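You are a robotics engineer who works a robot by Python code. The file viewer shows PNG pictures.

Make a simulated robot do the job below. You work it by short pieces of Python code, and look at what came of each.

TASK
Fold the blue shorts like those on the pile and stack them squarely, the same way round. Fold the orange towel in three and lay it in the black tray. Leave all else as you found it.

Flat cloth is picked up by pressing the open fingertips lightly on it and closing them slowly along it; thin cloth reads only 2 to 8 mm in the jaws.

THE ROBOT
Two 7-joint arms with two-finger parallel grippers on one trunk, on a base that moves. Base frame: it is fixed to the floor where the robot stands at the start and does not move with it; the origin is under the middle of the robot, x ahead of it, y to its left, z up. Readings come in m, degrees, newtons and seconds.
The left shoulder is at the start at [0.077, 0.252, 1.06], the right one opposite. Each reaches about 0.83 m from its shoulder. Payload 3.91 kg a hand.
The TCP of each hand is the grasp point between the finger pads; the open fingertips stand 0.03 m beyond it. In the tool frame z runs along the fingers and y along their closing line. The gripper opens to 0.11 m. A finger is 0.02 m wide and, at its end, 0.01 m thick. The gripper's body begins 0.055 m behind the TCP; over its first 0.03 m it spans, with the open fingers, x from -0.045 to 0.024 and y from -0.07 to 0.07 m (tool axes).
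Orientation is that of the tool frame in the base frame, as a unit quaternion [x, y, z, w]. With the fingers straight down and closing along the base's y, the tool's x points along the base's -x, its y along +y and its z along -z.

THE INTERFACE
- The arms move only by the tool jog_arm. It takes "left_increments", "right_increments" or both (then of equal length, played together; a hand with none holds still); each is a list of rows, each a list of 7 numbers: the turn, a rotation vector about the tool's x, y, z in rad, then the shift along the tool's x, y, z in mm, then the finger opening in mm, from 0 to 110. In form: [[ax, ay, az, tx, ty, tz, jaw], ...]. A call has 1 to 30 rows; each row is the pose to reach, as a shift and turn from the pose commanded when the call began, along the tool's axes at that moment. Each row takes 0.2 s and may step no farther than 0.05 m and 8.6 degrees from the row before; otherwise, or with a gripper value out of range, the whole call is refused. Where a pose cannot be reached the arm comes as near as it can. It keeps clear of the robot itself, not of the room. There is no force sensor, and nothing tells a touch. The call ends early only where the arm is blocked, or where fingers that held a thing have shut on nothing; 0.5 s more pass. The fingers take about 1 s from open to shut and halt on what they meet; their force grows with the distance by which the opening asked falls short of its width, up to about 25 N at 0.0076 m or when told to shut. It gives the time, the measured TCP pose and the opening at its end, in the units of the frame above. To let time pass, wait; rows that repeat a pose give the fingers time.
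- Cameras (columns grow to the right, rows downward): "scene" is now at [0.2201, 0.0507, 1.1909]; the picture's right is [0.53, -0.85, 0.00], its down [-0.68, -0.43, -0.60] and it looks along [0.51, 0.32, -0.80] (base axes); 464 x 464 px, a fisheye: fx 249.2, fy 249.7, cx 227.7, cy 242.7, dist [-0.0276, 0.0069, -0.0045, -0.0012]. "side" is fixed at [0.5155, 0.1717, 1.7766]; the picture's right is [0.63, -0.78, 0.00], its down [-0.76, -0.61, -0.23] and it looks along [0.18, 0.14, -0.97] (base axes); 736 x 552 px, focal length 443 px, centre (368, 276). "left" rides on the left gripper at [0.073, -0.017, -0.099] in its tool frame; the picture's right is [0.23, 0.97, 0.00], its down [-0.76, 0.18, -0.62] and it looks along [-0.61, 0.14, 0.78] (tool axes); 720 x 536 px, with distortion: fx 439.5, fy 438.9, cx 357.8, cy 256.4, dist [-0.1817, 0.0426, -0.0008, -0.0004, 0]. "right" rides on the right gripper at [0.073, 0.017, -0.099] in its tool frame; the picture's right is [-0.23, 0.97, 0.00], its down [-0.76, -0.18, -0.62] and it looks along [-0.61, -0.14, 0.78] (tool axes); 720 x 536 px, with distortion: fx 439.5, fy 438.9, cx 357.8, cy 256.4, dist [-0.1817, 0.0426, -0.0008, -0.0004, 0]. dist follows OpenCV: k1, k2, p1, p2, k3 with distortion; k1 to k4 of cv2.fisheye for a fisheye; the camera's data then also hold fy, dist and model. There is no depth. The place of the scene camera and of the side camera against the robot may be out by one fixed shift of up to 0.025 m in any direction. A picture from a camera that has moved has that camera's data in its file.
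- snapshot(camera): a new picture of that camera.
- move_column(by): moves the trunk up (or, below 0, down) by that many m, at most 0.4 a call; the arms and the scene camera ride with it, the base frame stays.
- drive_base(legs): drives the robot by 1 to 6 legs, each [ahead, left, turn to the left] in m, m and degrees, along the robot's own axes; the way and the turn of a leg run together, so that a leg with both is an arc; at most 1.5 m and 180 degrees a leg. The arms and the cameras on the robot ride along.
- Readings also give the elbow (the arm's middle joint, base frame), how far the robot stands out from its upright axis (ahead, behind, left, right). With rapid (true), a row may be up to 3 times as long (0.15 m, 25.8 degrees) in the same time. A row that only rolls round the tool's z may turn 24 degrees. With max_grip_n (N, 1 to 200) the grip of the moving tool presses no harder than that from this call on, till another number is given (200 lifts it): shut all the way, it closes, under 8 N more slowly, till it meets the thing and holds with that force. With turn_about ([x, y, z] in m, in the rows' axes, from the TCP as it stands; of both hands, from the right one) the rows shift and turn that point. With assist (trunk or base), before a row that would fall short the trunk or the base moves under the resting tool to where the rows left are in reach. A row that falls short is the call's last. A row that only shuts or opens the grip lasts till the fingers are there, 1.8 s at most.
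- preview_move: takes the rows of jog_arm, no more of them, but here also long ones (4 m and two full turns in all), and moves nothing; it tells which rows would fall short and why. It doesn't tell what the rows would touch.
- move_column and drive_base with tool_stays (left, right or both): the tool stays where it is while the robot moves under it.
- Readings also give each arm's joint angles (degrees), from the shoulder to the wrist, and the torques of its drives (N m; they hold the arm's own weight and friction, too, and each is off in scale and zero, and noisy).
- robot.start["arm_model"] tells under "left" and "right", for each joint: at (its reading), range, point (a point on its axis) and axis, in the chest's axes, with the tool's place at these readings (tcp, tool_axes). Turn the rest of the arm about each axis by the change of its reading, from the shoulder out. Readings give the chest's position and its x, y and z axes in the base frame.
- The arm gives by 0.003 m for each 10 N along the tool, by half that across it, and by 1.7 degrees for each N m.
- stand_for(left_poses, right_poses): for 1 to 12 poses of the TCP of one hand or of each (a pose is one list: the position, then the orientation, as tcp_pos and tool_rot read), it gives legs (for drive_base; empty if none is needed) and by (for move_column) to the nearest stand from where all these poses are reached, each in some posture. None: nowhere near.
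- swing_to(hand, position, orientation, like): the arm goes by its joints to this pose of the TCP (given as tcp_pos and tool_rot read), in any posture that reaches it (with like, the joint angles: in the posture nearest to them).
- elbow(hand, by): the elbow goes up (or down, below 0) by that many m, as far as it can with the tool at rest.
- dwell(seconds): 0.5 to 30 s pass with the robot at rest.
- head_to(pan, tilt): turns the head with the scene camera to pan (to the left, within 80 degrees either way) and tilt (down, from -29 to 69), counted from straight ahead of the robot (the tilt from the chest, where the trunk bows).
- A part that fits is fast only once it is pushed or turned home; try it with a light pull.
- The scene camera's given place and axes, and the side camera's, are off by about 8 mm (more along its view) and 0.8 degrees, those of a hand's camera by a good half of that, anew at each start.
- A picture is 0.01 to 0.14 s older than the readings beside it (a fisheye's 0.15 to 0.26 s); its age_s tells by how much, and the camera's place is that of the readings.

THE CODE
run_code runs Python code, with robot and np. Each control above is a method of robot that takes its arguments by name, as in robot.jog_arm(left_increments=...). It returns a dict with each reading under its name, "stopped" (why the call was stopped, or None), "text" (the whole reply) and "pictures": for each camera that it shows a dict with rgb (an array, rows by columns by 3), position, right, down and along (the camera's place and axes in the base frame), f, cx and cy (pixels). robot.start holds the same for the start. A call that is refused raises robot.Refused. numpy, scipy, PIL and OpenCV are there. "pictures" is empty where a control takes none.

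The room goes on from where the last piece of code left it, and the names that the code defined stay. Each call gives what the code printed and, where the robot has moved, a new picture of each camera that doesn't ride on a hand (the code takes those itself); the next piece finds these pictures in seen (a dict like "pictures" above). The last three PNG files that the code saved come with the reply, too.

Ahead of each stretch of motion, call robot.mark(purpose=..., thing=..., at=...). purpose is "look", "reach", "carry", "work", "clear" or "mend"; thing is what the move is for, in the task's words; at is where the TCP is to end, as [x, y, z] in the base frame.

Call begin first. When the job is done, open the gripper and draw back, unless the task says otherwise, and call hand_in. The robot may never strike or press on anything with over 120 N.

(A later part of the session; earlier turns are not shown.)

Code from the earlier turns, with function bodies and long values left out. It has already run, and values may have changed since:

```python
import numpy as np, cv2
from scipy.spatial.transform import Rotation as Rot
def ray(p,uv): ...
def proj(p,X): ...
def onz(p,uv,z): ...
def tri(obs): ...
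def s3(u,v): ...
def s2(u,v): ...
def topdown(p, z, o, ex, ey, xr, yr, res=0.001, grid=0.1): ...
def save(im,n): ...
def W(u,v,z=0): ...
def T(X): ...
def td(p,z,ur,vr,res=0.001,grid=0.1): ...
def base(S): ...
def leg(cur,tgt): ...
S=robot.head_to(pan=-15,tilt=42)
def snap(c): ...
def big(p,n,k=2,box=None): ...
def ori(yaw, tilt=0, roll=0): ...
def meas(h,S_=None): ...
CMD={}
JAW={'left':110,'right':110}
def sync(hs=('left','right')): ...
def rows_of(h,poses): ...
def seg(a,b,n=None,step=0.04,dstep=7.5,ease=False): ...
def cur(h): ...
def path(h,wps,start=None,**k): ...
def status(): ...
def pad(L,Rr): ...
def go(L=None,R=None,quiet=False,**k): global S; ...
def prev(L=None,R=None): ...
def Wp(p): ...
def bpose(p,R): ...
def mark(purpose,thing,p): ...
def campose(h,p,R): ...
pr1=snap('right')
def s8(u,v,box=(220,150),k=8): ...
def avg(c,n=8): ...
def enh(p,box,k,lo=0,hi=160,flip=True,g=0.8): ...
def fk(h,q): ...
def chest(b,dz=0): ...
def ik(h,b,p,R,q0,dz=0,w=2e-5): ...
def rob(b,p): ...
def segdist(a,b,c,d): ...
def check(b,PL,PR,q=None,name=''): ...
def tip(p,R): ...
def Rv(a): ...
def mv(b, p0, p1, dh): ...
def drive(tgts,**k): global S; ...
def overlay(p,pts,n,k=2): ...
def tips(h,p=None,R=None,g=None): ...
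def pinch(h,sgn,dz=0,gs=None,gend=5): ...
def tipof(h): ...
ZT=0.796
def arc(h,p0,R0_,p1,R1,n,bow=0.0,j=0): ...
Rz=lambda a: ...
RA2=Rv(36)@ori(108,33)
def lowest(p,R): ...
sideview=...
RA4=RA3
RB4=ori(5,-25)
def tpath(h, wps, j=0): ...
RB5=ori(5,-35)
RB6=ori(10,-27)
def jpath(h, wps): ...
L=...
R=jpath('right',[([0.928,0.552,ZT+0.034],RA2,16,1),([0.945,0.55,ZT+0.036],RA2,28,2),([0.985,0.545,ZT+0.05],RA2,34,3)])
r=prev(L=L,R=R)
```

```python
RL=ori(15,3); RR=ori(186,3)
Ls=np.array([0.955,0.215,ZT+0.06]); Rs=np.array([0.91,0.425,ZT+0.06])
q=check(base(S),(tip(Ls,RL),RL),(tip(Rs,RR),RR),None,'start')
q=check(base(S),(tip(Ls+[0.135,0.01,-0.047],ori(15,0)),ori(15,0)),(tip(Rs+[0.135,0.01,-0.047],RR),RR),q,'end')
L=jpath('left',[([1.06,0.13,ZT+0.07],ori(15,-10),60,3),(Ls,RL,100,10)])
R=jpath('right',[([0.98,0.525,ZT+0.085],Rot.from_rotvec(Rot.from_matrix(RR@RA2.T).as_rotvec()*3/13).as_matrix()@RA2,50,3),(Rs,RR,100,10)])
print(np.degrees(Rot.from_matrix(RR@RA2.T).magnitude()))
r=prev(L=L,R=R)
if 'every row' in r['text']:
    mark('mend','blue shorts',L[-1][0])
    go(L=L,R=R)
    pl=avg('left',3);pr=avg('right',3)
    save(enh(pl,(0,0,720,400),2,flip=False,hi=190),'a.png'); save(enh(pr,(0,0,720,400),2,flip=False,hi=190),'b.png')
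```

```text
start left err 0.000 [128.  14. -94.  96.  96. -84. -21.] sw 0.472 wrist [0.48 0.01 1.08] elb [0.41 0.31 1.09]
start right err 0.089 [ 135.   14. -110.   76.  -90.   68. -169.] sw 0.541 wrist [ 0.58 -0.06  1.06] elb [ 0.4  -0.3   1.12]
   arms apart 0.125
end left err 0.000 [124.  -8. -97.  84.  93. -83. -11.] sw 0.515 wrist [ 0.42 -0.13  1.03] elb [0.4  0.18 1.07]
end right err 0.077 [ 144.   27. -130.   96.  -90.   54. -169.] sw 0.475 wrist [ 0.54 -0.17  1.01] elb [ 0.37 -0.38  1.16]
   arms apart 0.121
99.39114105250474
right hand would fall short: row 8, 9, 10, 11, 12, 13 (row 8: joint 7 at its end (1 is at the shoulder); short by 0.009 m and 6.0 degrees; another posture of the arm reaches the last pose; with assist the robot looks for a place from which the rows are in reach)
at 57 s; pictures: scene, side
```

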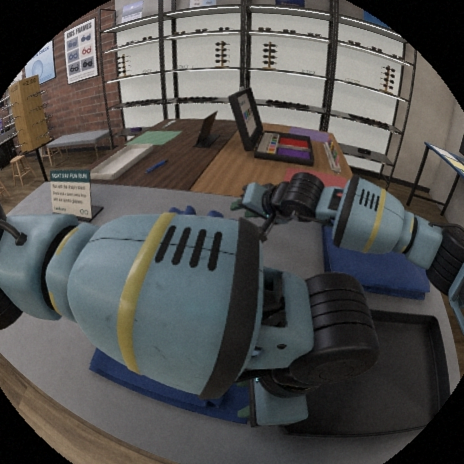

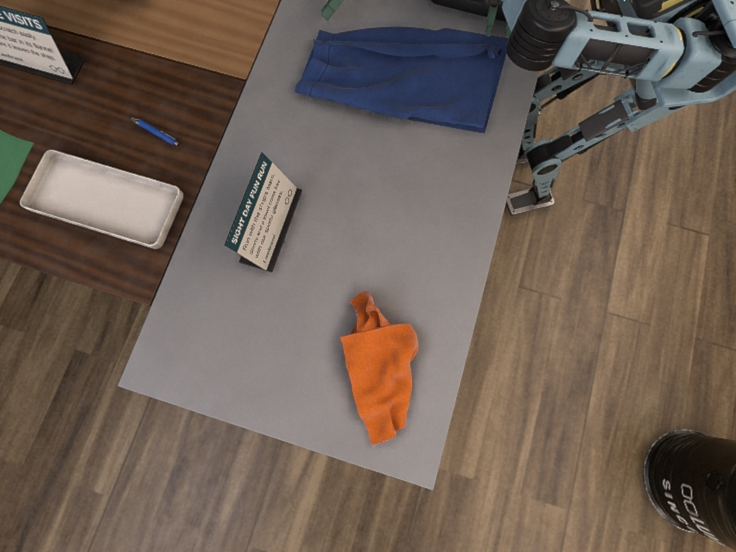

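```python
b3=np.array([0.94,-0.18,90]); b=base(S)
def carryback(bfrom,bto,p,R):
    # pose now (robot at bfrom) that becomes (p,R) once the robot stands at bto
    return Rz(bfrom[2])@rob(bto,p)+[bfrom[0],bfrom[1],0], Rz(bfrom[2]-bto[2])@R
RL=ori(5,35); RR=ori(14,0)
Ls=np.array([0.83,0.32,ZT+0.075]); Rs=np.array([0.945,0.31,ZT+0.075])
q=check(b3,(tip(Ls,RL),RL),(tip(Rs,RR),RR),{'left':np.array([130,30,-95,100,100,-60,-30.]),'right':np.array([130,20,-90,90,-90,90,-160.])},'start')
q=check(b3,(tip(Ls,RL),RL),(tip(Rs,RR),RR),{'left':np.array([130,30,-95,100,100,-60,-30.]),'right':np.array([130,20,-90,90,-90,90,-20.])},'start')
pL,RLn=carryback(b,b3,Ls,RL); pR,RRn=carryback(b,b3,Rs,RR); print(pL,pR)
def sl(Ra,Rb,s): return Ra@Rot.from_rotvec(Rot.from_matrix(Ra.T@Rb).as_rotvec()*s).as_matrix()
L=jpath('left',[([1.05,0.13,ZT+0.075],sl(CMD['left'][1],RLn,0.2),55,3),(pL,RLn,100,9),(pL,RLn,100,2)])
R=jpath('right',[([0.99,0.51,ZT+0.09],sl(RA2,RRn,3/14),50,3),(pR,RRn,100,11)])
print(np.degrees(Rot.from_matrix(RRn@RA2.T).magnitude()))
r=prev(L=L,R=R)
```

```text
start left err 0.000 [125.  50. -95. 111. 107. -55. -30.] sw 0.413 wrist [0.49 0.24 1.05] elb [0.31 0.49 1.07]
start right err 0.000 [131.  14. -96.  94. -82.  86. -25.] sw 0.481 wrist [ 0.49 -0.    1.09] elb [ 0.4  -0.3   1.11]
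   arms apart 0.133
start left err 0.000 [125.  50. -95. 111. 107. -55. -30.] sw 0.413 wrist [0.49 0.24 1.05] elb [0.31 0.49 1.07]
start right err 0.000 [127.  14. -90.  94. -86.  91. -24.] sw 0.481 wrist [ 0.49 -0.    1.09] elb [ 0.41 -0.3   1.08]
   arms apart 0.133
[0.842 0.183 0.871] [0.948  0.2285 0.871 ]
75.96293705191945
every row is in reach
at 57 s; pictures: scene, side
```

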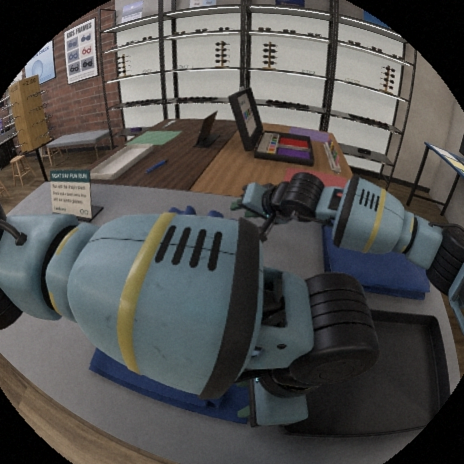

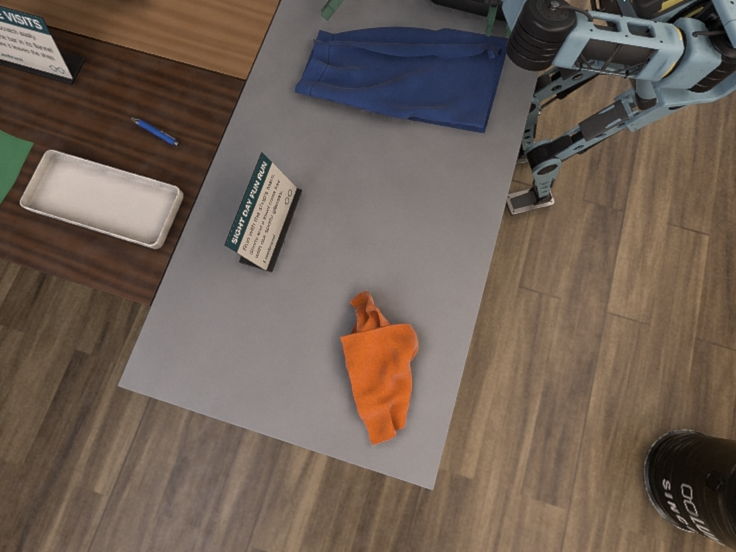

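```python
mark('mend','blue shorts',tip(Rs,RR))
go(L=L,R=R,quiet=True)
drive([b3])
pl=avg('left',3);pr=avg('right',3)
save(enh(pl,(0,0,720,400),2,flip=False,hi=190),'a.png'); save(enh(pr,(0,0,720,400),2,flip=False,hi=190),'b.png')
sa=avg('scene',4); save(enh(sa,(60,200,330,464),4,flip=False,hi=150),'c.png')
```

```text
t 63.3 stopped None base [ 0.9446 -0.1806 90.2   ] trunk [-0.324, 0.19]
left [0.81   0.3174 0.8954] err [0. 0. 0.] 0.0 gap 0.1003 q [115.5, 50.1, -83.3, 110.9, 102.3, -61.5, -28.1] elb [0.4512 0.128  1.0368]
right [0.9426 0.3093 0.9016] err [0. 0. 0.] 0.0 gap 0.0995 q [119.0, 13.0, -80.9, 93.4, -92.6, 98.7, -23.8] elb [1.2367 0.2291 1.048 ]
at 63 s; pictures: scene, side, a.png, b.png, c.png
```

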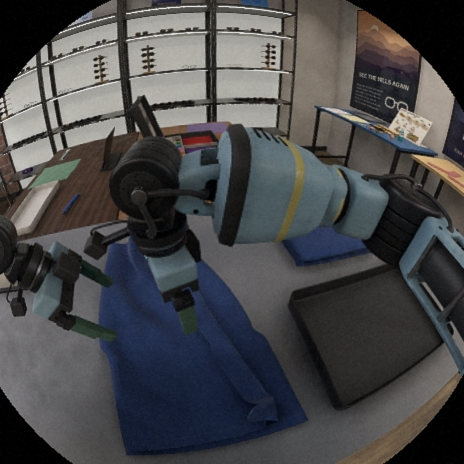

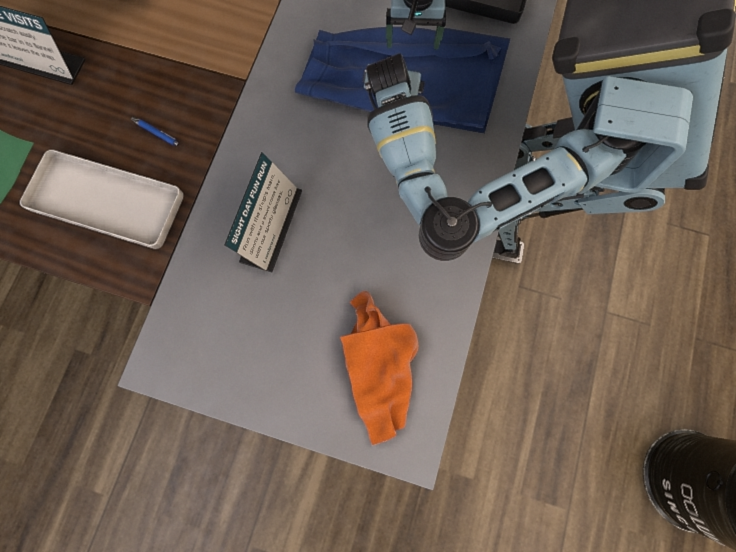

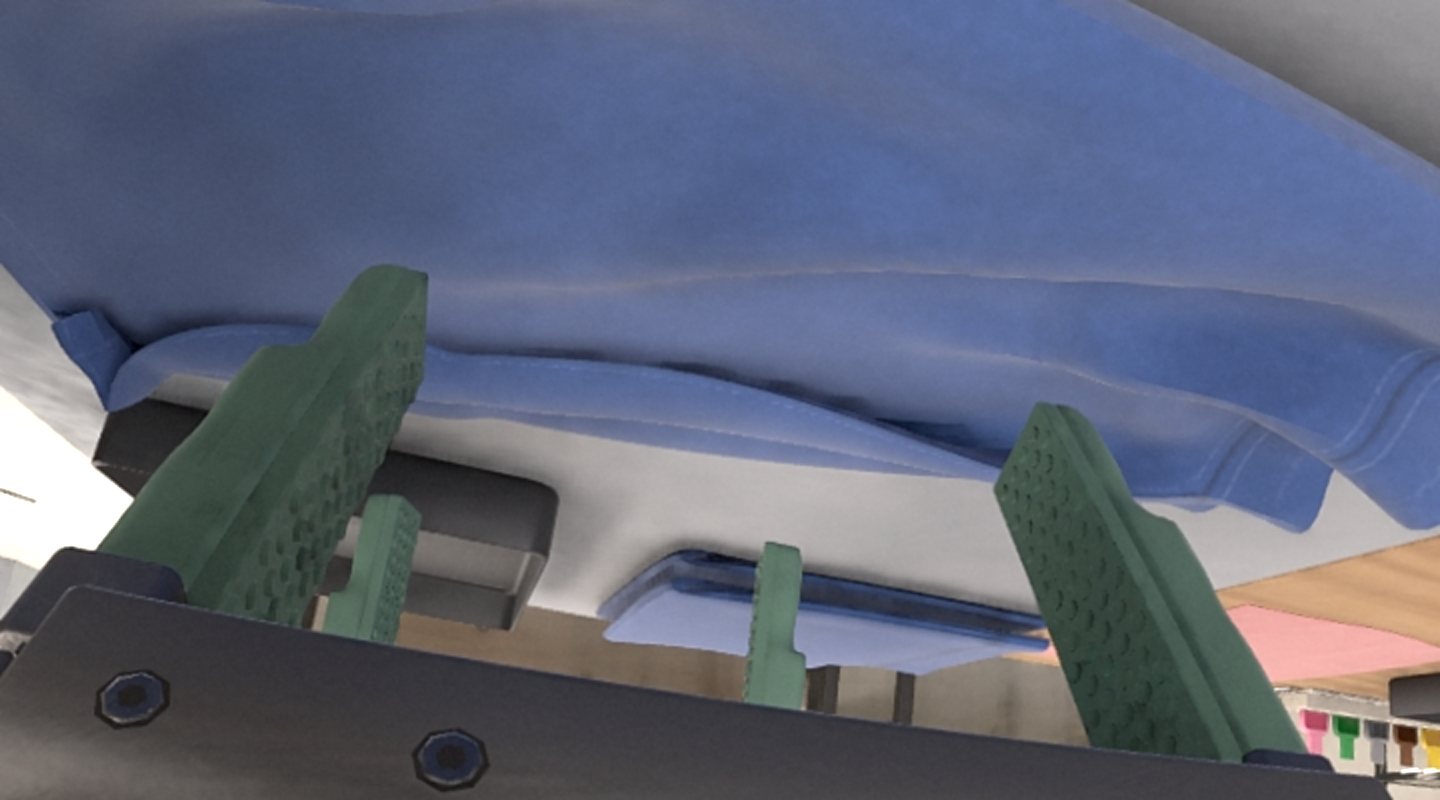

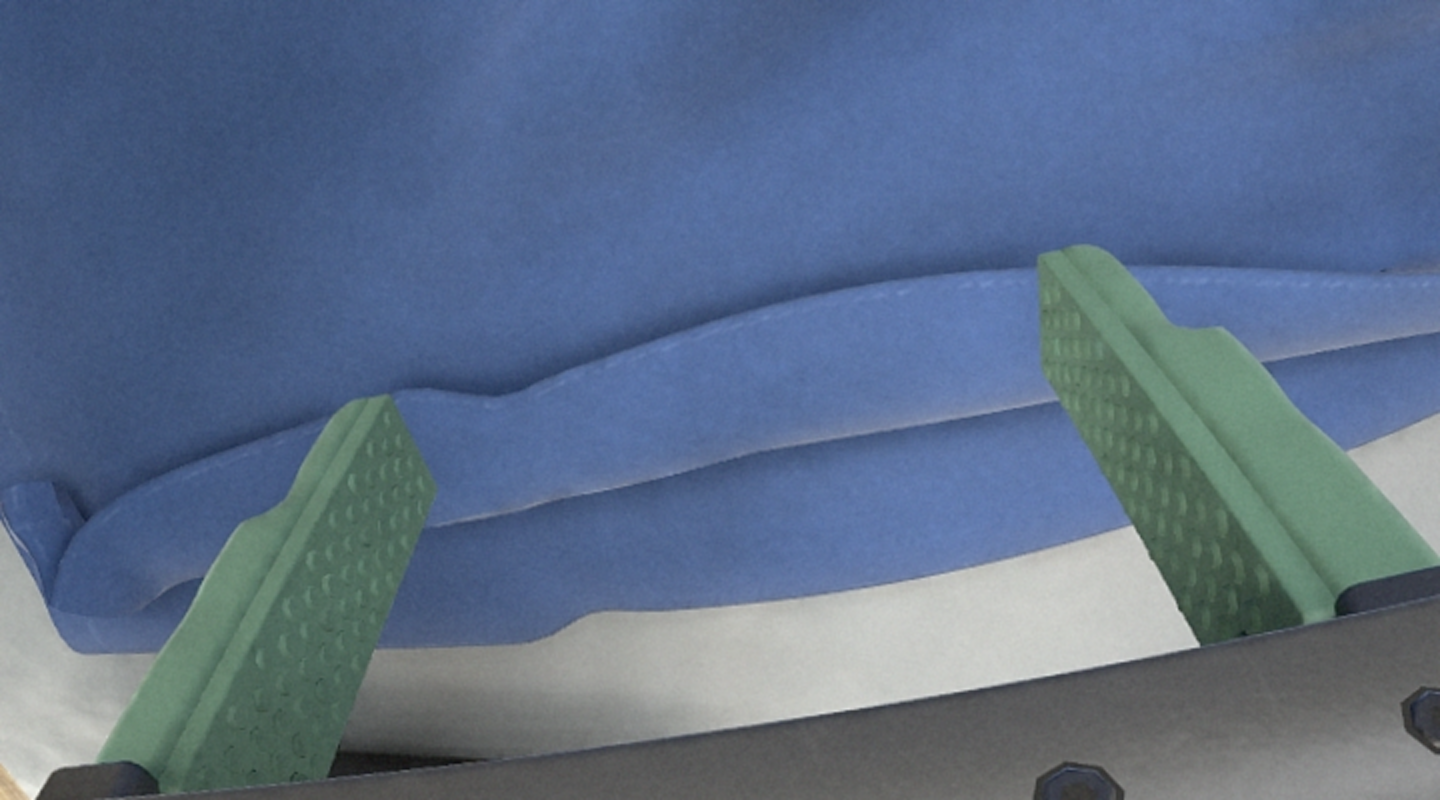

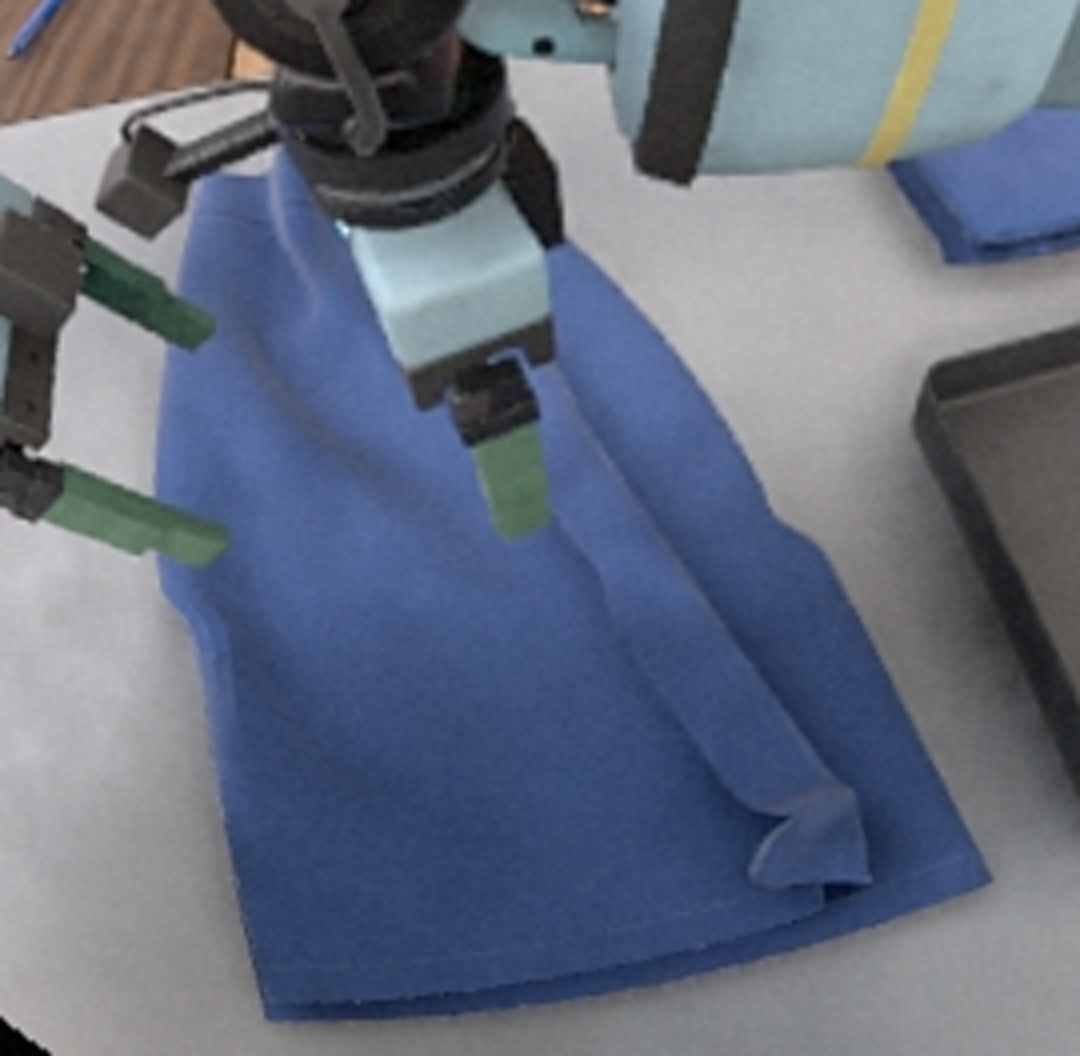

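```python
print(T(pl['position']),T(pr['position']))
for k,(a,b_) in {'pleat top':((108,408),(52,608)),'pleat tip':((98,312),(50,483)),'bottom notch':((505,420),(595,612))}.items():
    X,e=tri([(pl,s2(*a)),(pr,s2(*b_))]); print(k,T(X),e)
# flap edge: intersect the two cameras' views of the same curve
eL=[(440,351),(520,356),(600,361),(680,371),(760,390),(840,415),(920,447),(180,335),(240,324),(300,326)]
eR=[(90,520),(140,487),(200,462),(260,443),(330,422),(410,389),(497,398),(560,374),(650,343),(750,311),(850,289),(950,274),(1030,267),(1150,266),(1280,270),(1400,274)]
for z in(0.805,0.81,0.815,0.82,0.825):
    a=T(onz(pl,[s2(*x) for x in eL],z)); b_=T(onz(pr,[s2(*x) for x in eR],z))
    print(z,np.round(a[:,1],2),np.round((a[:,0]-np.interp(a[:,1],b_[:,1],b_[:,0]))*1000))
print(T(onz(pr,[s2(*x) for x in eR],0.813))[:,:2].round(3).tolist())
print(T(onz(pr,[s2(*x) for x in [(70,652),(300,651),(520,643),(595,612),(800,597),(1000,560),(1120,528),(1400,428)]],0.80))[:,:2].round(3).tolist())
```

```text
[0.6953 0.2893 0.9337] [0.8661 0.3085 1.0011]
pleat top [1.03   0.1272 0.8413] [0.0057, 0.0057]
pleat tip [1.0065 0.1214 0.8135] [0.0063, 0.0063]
bottom notch [1.0756 0.276  0.7924] [0.0046, 0.0046]
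0.805 [0.26 0.28 0.31 0.34 0.36 0.39 0.43 0.15 0.18 0.2 ] [ 1.  1.  1.  2.  7. 15. 27. 13. -0. -3.]
0.81 [0.26 0.28 0.31 0.33 0.36 0.39 0.43 0.16 0.19 0.21] [ -8.  -7.  -8.  -7.  -1.   6.  18.   4.  -9. -11.]
0.815 [0.26 0.28 0.31 0.33 0.36 0.39 0.42 0.16 0.19 0.21] [-16. -15. -16. -15.  -9.  -2.   9.  -4. -17. -19.]
0.82 [0.26 0.28 0.31 0.33 0.35 0.38 0.42 0.17 0.19 0.21] [-24. -24. -24. -23. -18. -10.   0. -13. -25. -27.]
0.825 [0.26 0.28 0.31 0.33 0.35 0.38 0.41 0.17 0.2  0.22] [-32. -32. -32. -31. -26. -19.  -9. -21. -33. -35.]
[[1.023, 0.12], [1.01, 0.143], [1.001, 0.166], [0.995, 0.187], [0.988, 0.209], [0.978, 0.233], [0.981, 0.255], [0.974, 0.272], [0.965, 0.294], [0.956, 0.318], [0.95, 0.341], [0.945, 0.364], [0.943, 0.382], [0.94, 0.412], [0.939, 0.447], [0.937, 0.482]]
[[1.101, 0.065], [1.093, 0.165], [1.085, 0.246], [1.069, 0.273], [1.061, 0.339], [1.045, 0.4], [1.031, 0.436], [0.99, 0.519]]
at 63 s; pictures: none, as the robot has not moved
```

```python
RL=ori(5,38); RR=ori(8,-3)
Lh=np.array([0.826,0.365,0.806]); Rs=np.array([0.921,0.378,0.808])
L=jpath('left',[(Lh+[0,0,0.02],RL,100,3),(Lh,RL,100,3)])
R=jpath('right',[(Rs+[0,0,0.02],RR,90,4),(Rs,RR,90,2)])
r=prev(L=L,R=R)
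if 'every row' in r['text']:
    mark('mend','blue shorts',R[-1][0])
    go(L=L,R=R)
    pl=snap('left');pr=snap('right')
    save(enh(pl,(0,0,720,400),2,flip=False,hi=190),'a.png'); save(enh(pr,(0,0,720,400),2,flip=False,hi=190),'b.png')
```

```text
every row is in reach
t 65.3 stopped None base [ 0.9443 -0.1804 90.2   ] trunk [-0.324, 0.19]
left [0.8072 0.3634 0.8301] err [-0.4 -0.   0.5] 0.2 gap 0.1003 q [106.9, 45.7, -82.7, 97.9, 103.0, -57.1, -41.2] elb [0.4698 0.139  0.9979]
right [0.9226 0.3784 0.8382] err [0.1 0.2 0.2] 0.3 gap 0.0894 q [113.9, 7.1, -83.2, 73.6, -97.8, 90.4, -31.7] elb [1.2023 0.2293 1.016 ]
at 65 s; pictures: scene, side, a.png, b.png
```

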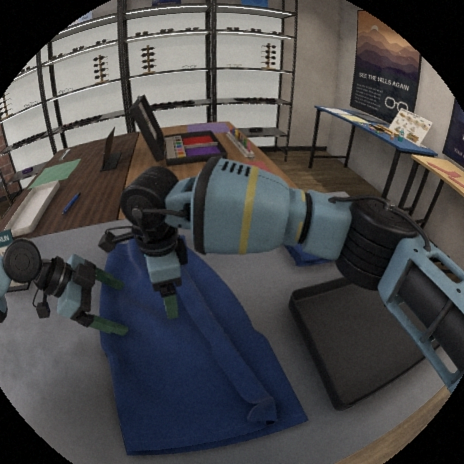

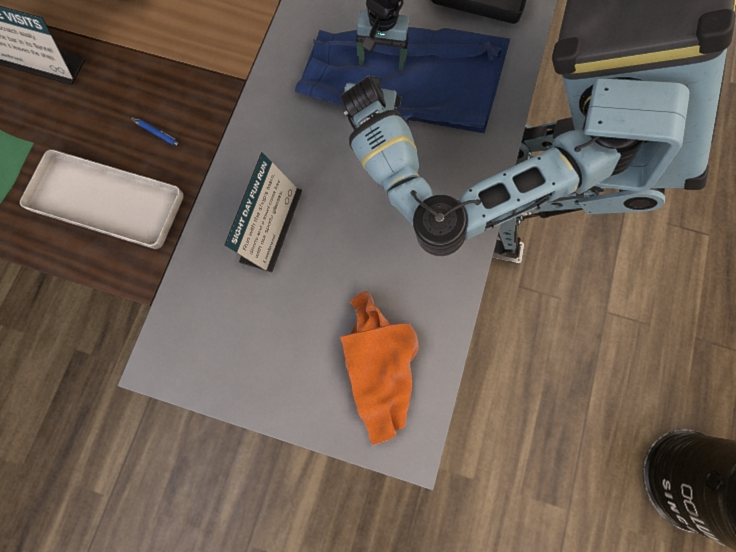

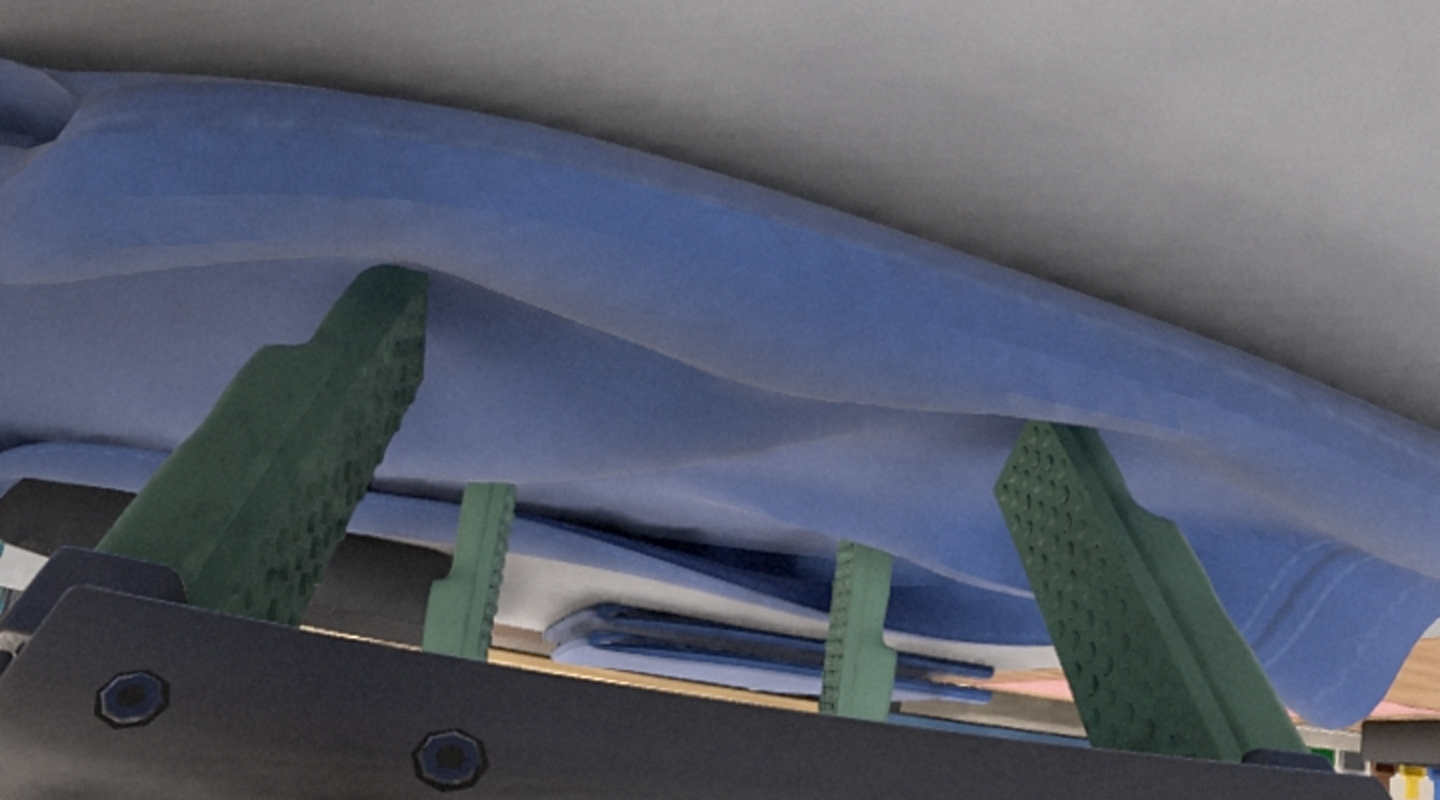

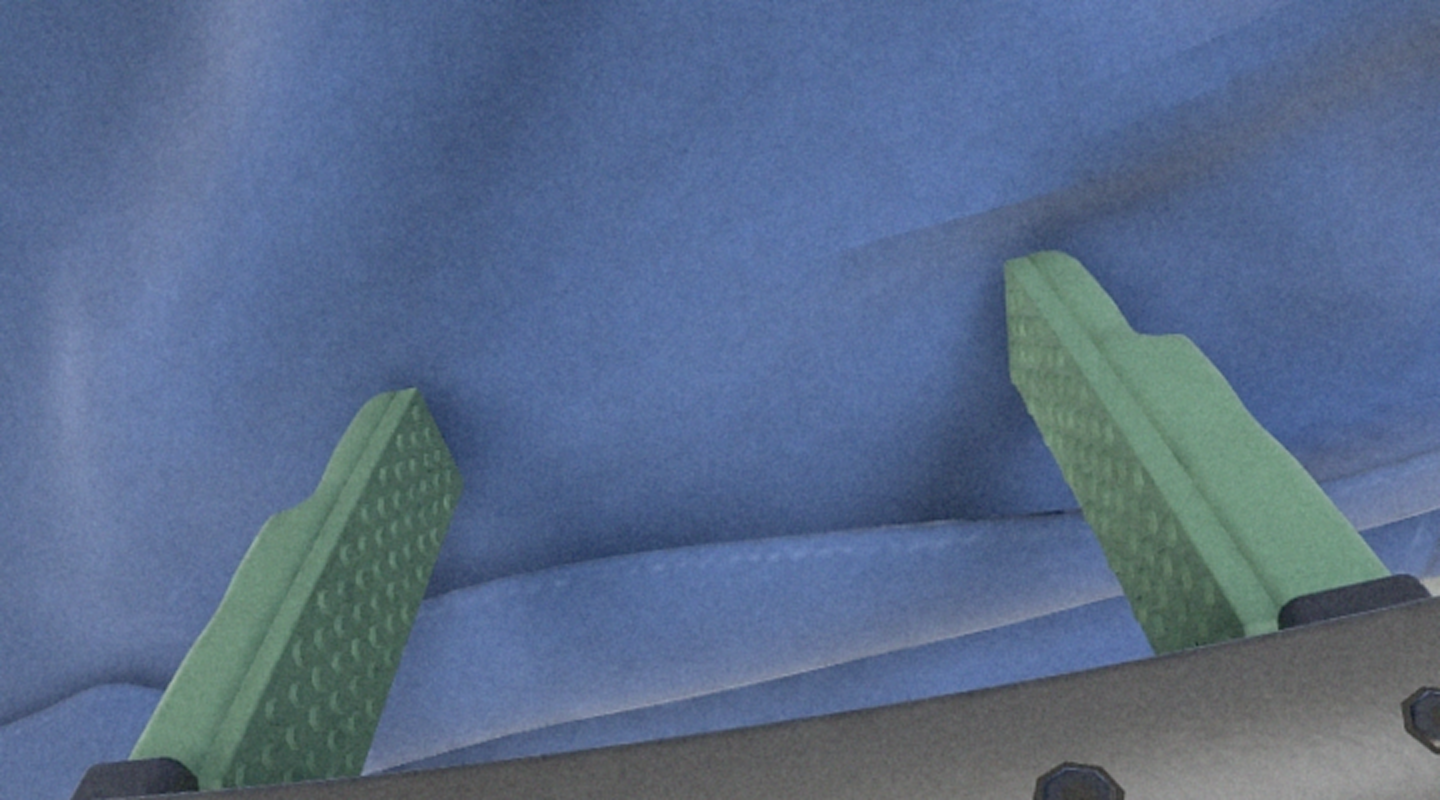

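```python
Lh=Lh+[0,0,-0.002]
d=np.array([np.cos(np.radians(10)),np.sin(np.radians(10)),0])
s0=np.array([0.925,0.378,0.805])
L=jpath('left',[(Lh,RL,100,1)])
R=jpath('right',[(s0,RR,90,1),(s0+0.07*d,RR,90,6),(s0+0.135*d+[0,0,0.001],RR,90,5),(s0+0.14*d+[0,0,0.035],RR,90,2)])
mark('mend','blue shorts',R[-1][0])
go(L=L,R=R)
pl=snap('left');pr=snap('right')
save(enh(pl,(0,0,720,400),2,flip=False,hi=190),'a.png'); sideview()
sa=avg('scene',4); save(enh(sa,(60,200,330,464),4,flip=False,hi=150),'c.png')
```

```text
t 68.5 stopped None base [ 0.9443 -0.1804 90.2   ] trunk [-0.324, 0.19]
left [0.8075 0.3632 0.8293] err [-0.1 -0.2  1.7] 0.3 gap 0.1003 q [106.7, 45.7, -82.7, 97.8, 103.0, -56.9, -41.4] elb [0.4695 0.1388 0.997 ]
right [1.0645 0.4022 0.8703] err [ 0.1 -0.4  0.3] 0.3 gap 0.0894 q [115.7, 26.3, -80.3, 82.8, -94.5, 93.9, -41.6] elb [1.3115 0.2087 1.031 ]
at 69 s; pictures: scene, side, a.png, b.png, c.png
```

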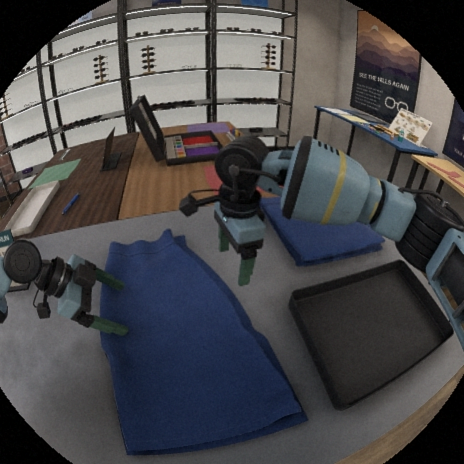

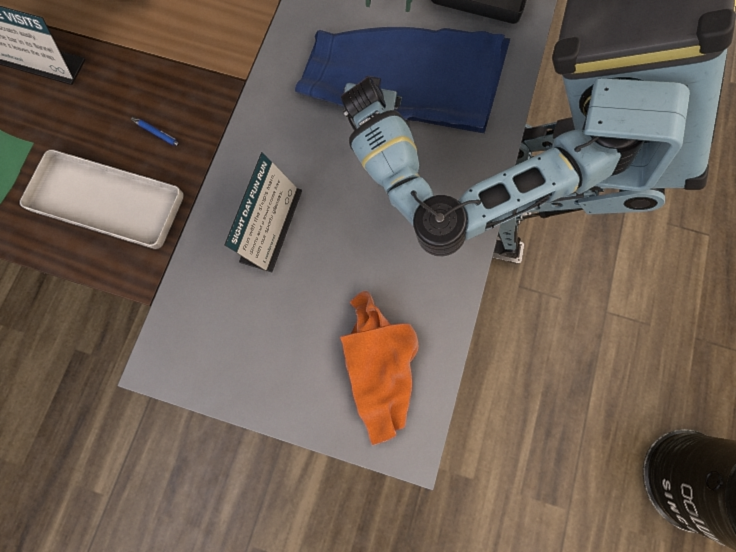

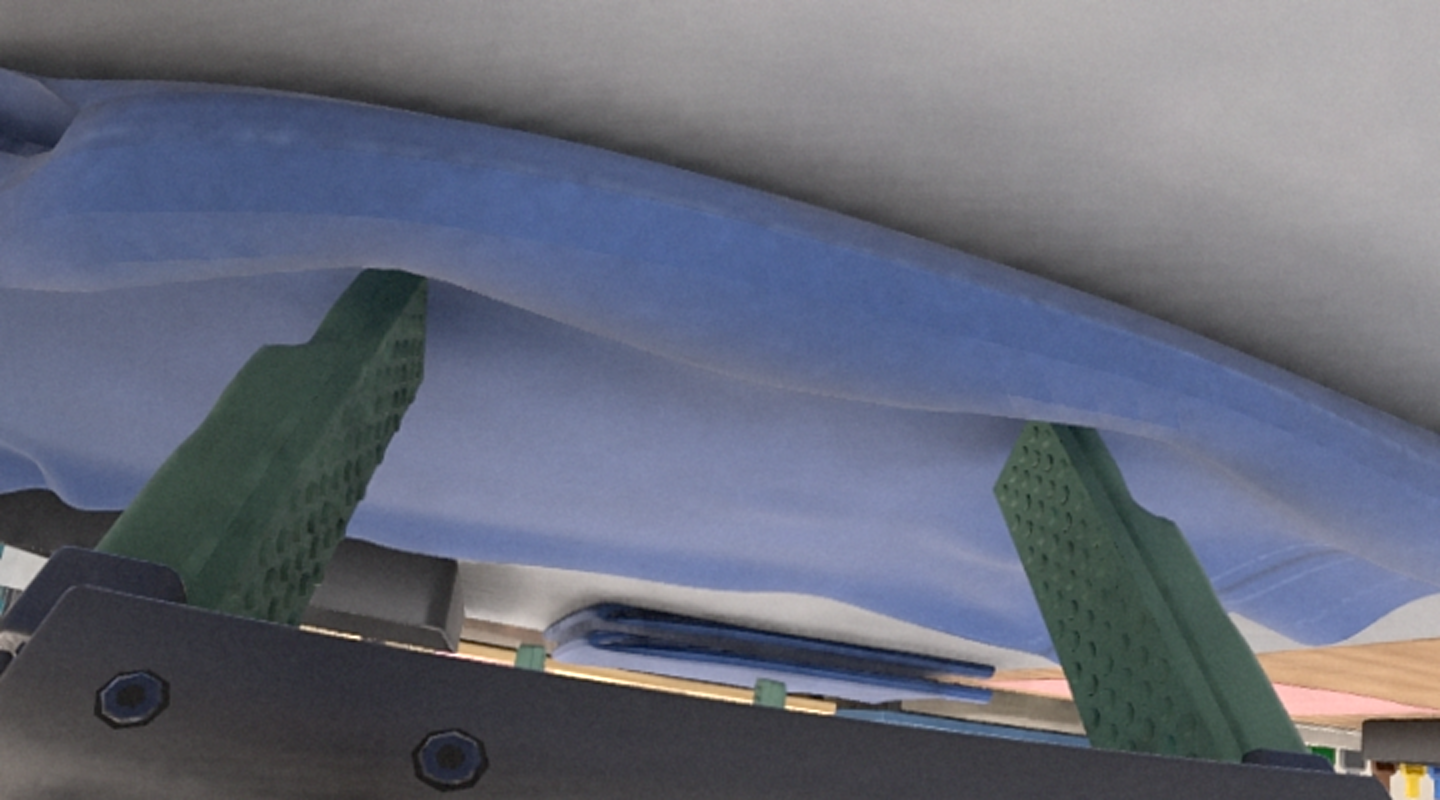

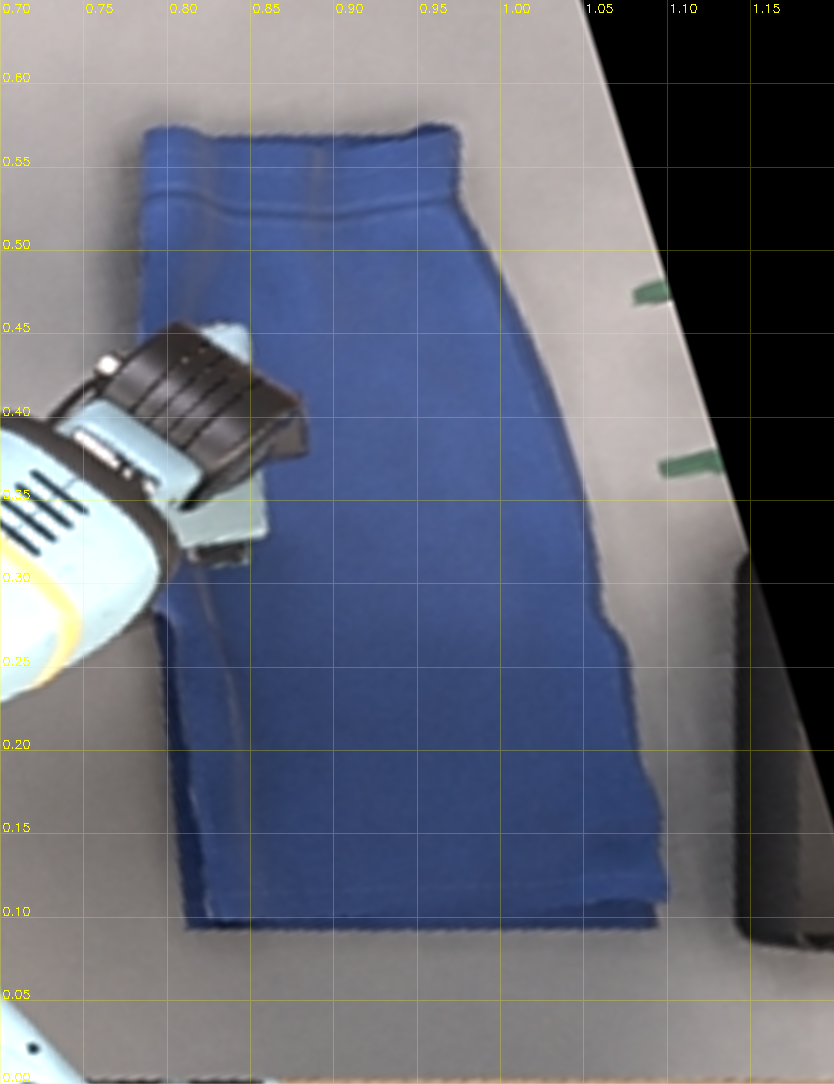

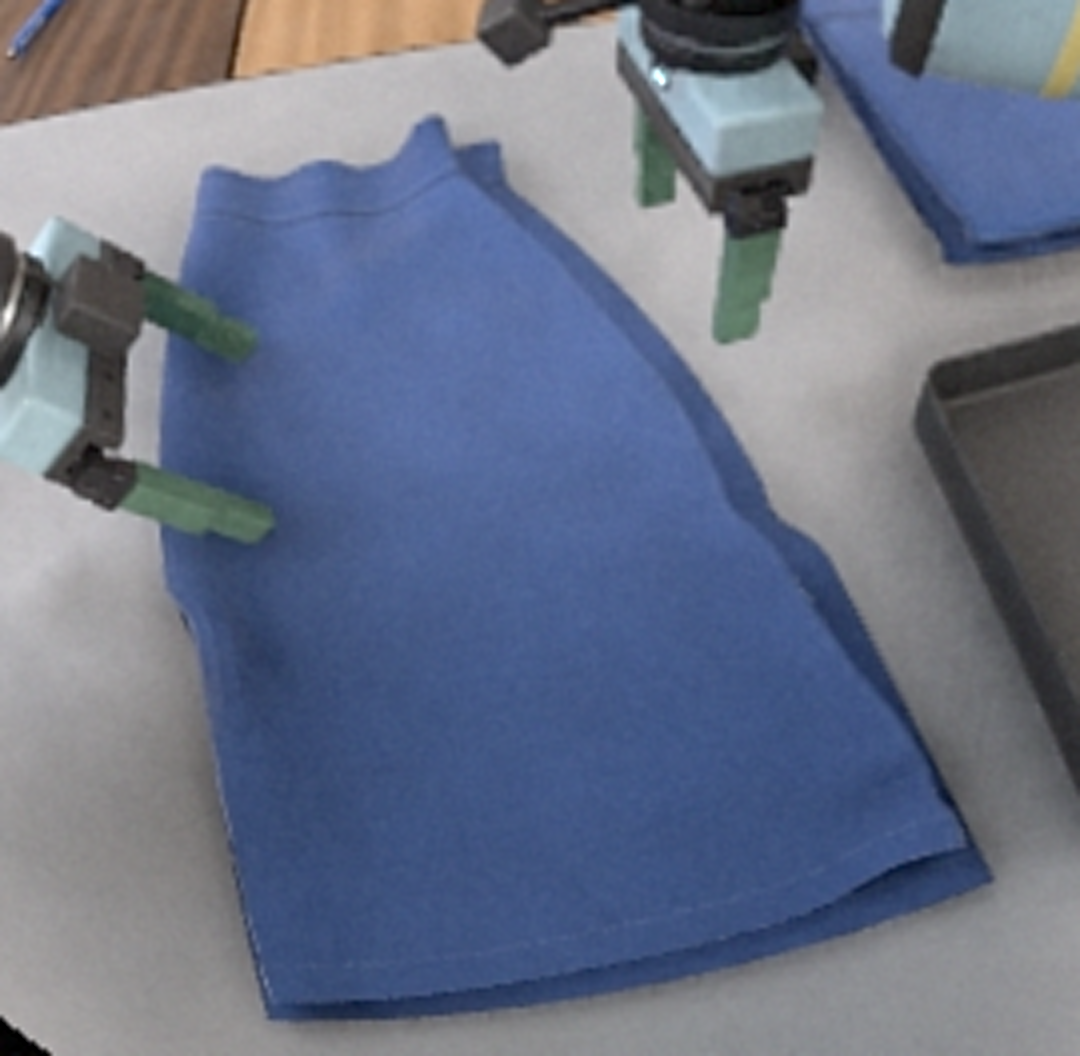

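```python
for k,(a,b_) in {'waist left':((992,700),(1071,518)),'near right':((553,657),(263,438)),'near left':((590,640),(850,95))}.items():
    X,e=tri([(pl,s2(*a)),(pr1,s2(*b_))]); print(k,T(X),e)
RL=ori(0,4); RR=ori(0,-2)
VF=0.301
Lp=np.array([0.826,VF,0.799]); Rp=np.array([1.028,VF,0.799])
L=jpath('left',[(Lh+[0,-0.005,0.03],ori(4,31),95,2),(Lp+[0,0.005,0.035],RL,68,5),(Lp+[0,0,0.012],RL,66,1),(Lp,RL,66,3)])
R=jpath('right',[(Rp+[0,0.005,0.04],RR,68,7),(Rp+[0,0,0.012],RR,66,1),(Rp,RR,66,3)])
r=prev(L=L,R=R)
if 'every row' in r['text']:
    mark('reach','blue shorts',R[-1][0])
    go(L=L,R=R)
    pl=snap('left');pr=snap('right')
    save(enh(pl,(0,0,720,400),2,flip=False,hi=190),'a.png'); save(enh(pr,(0,0,720,400),2,flip=False,hi=190),'b.png')
    sa=avg('scene',4); save(enh(sa,(60,200,330,464),4,flip=False,hi=150),'c.png')
```

```text
waist left [1.2073 0.6673 0.8193] [0.0013, 0.0013]
near right [1.5099 0.397  0.8169] [0.0025, 0.0025]
near left [1.2159 0.3947 0.8189] [0.002, 0.002]
every row is in reach
t 71.0 stopped None base [ 0.9443 -0.1804 90.2   ] trunk [-0.324, 0.19]
left [0.824  0.3007 0.8314] err [ 0.1 -0.3  2.5] 0.1 gap 0.0654 q [121.7, 33.8, -96.4, 107.7, 88.7, -79.9, -16.3] elb [0.5268 0.187  1.055 ]
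right [1.0287 0.3007 0.8325] err [-0.4 -0.3  3.5] 0.3 gap 0.0646 q [111.4, 29.0, -83.5, 105.8, -98.6, 91.9, -13.6] elb [1.326  0.1996 1.0069]
at 71 s; pictures: scene, side, a.png, b.png, c.png
```

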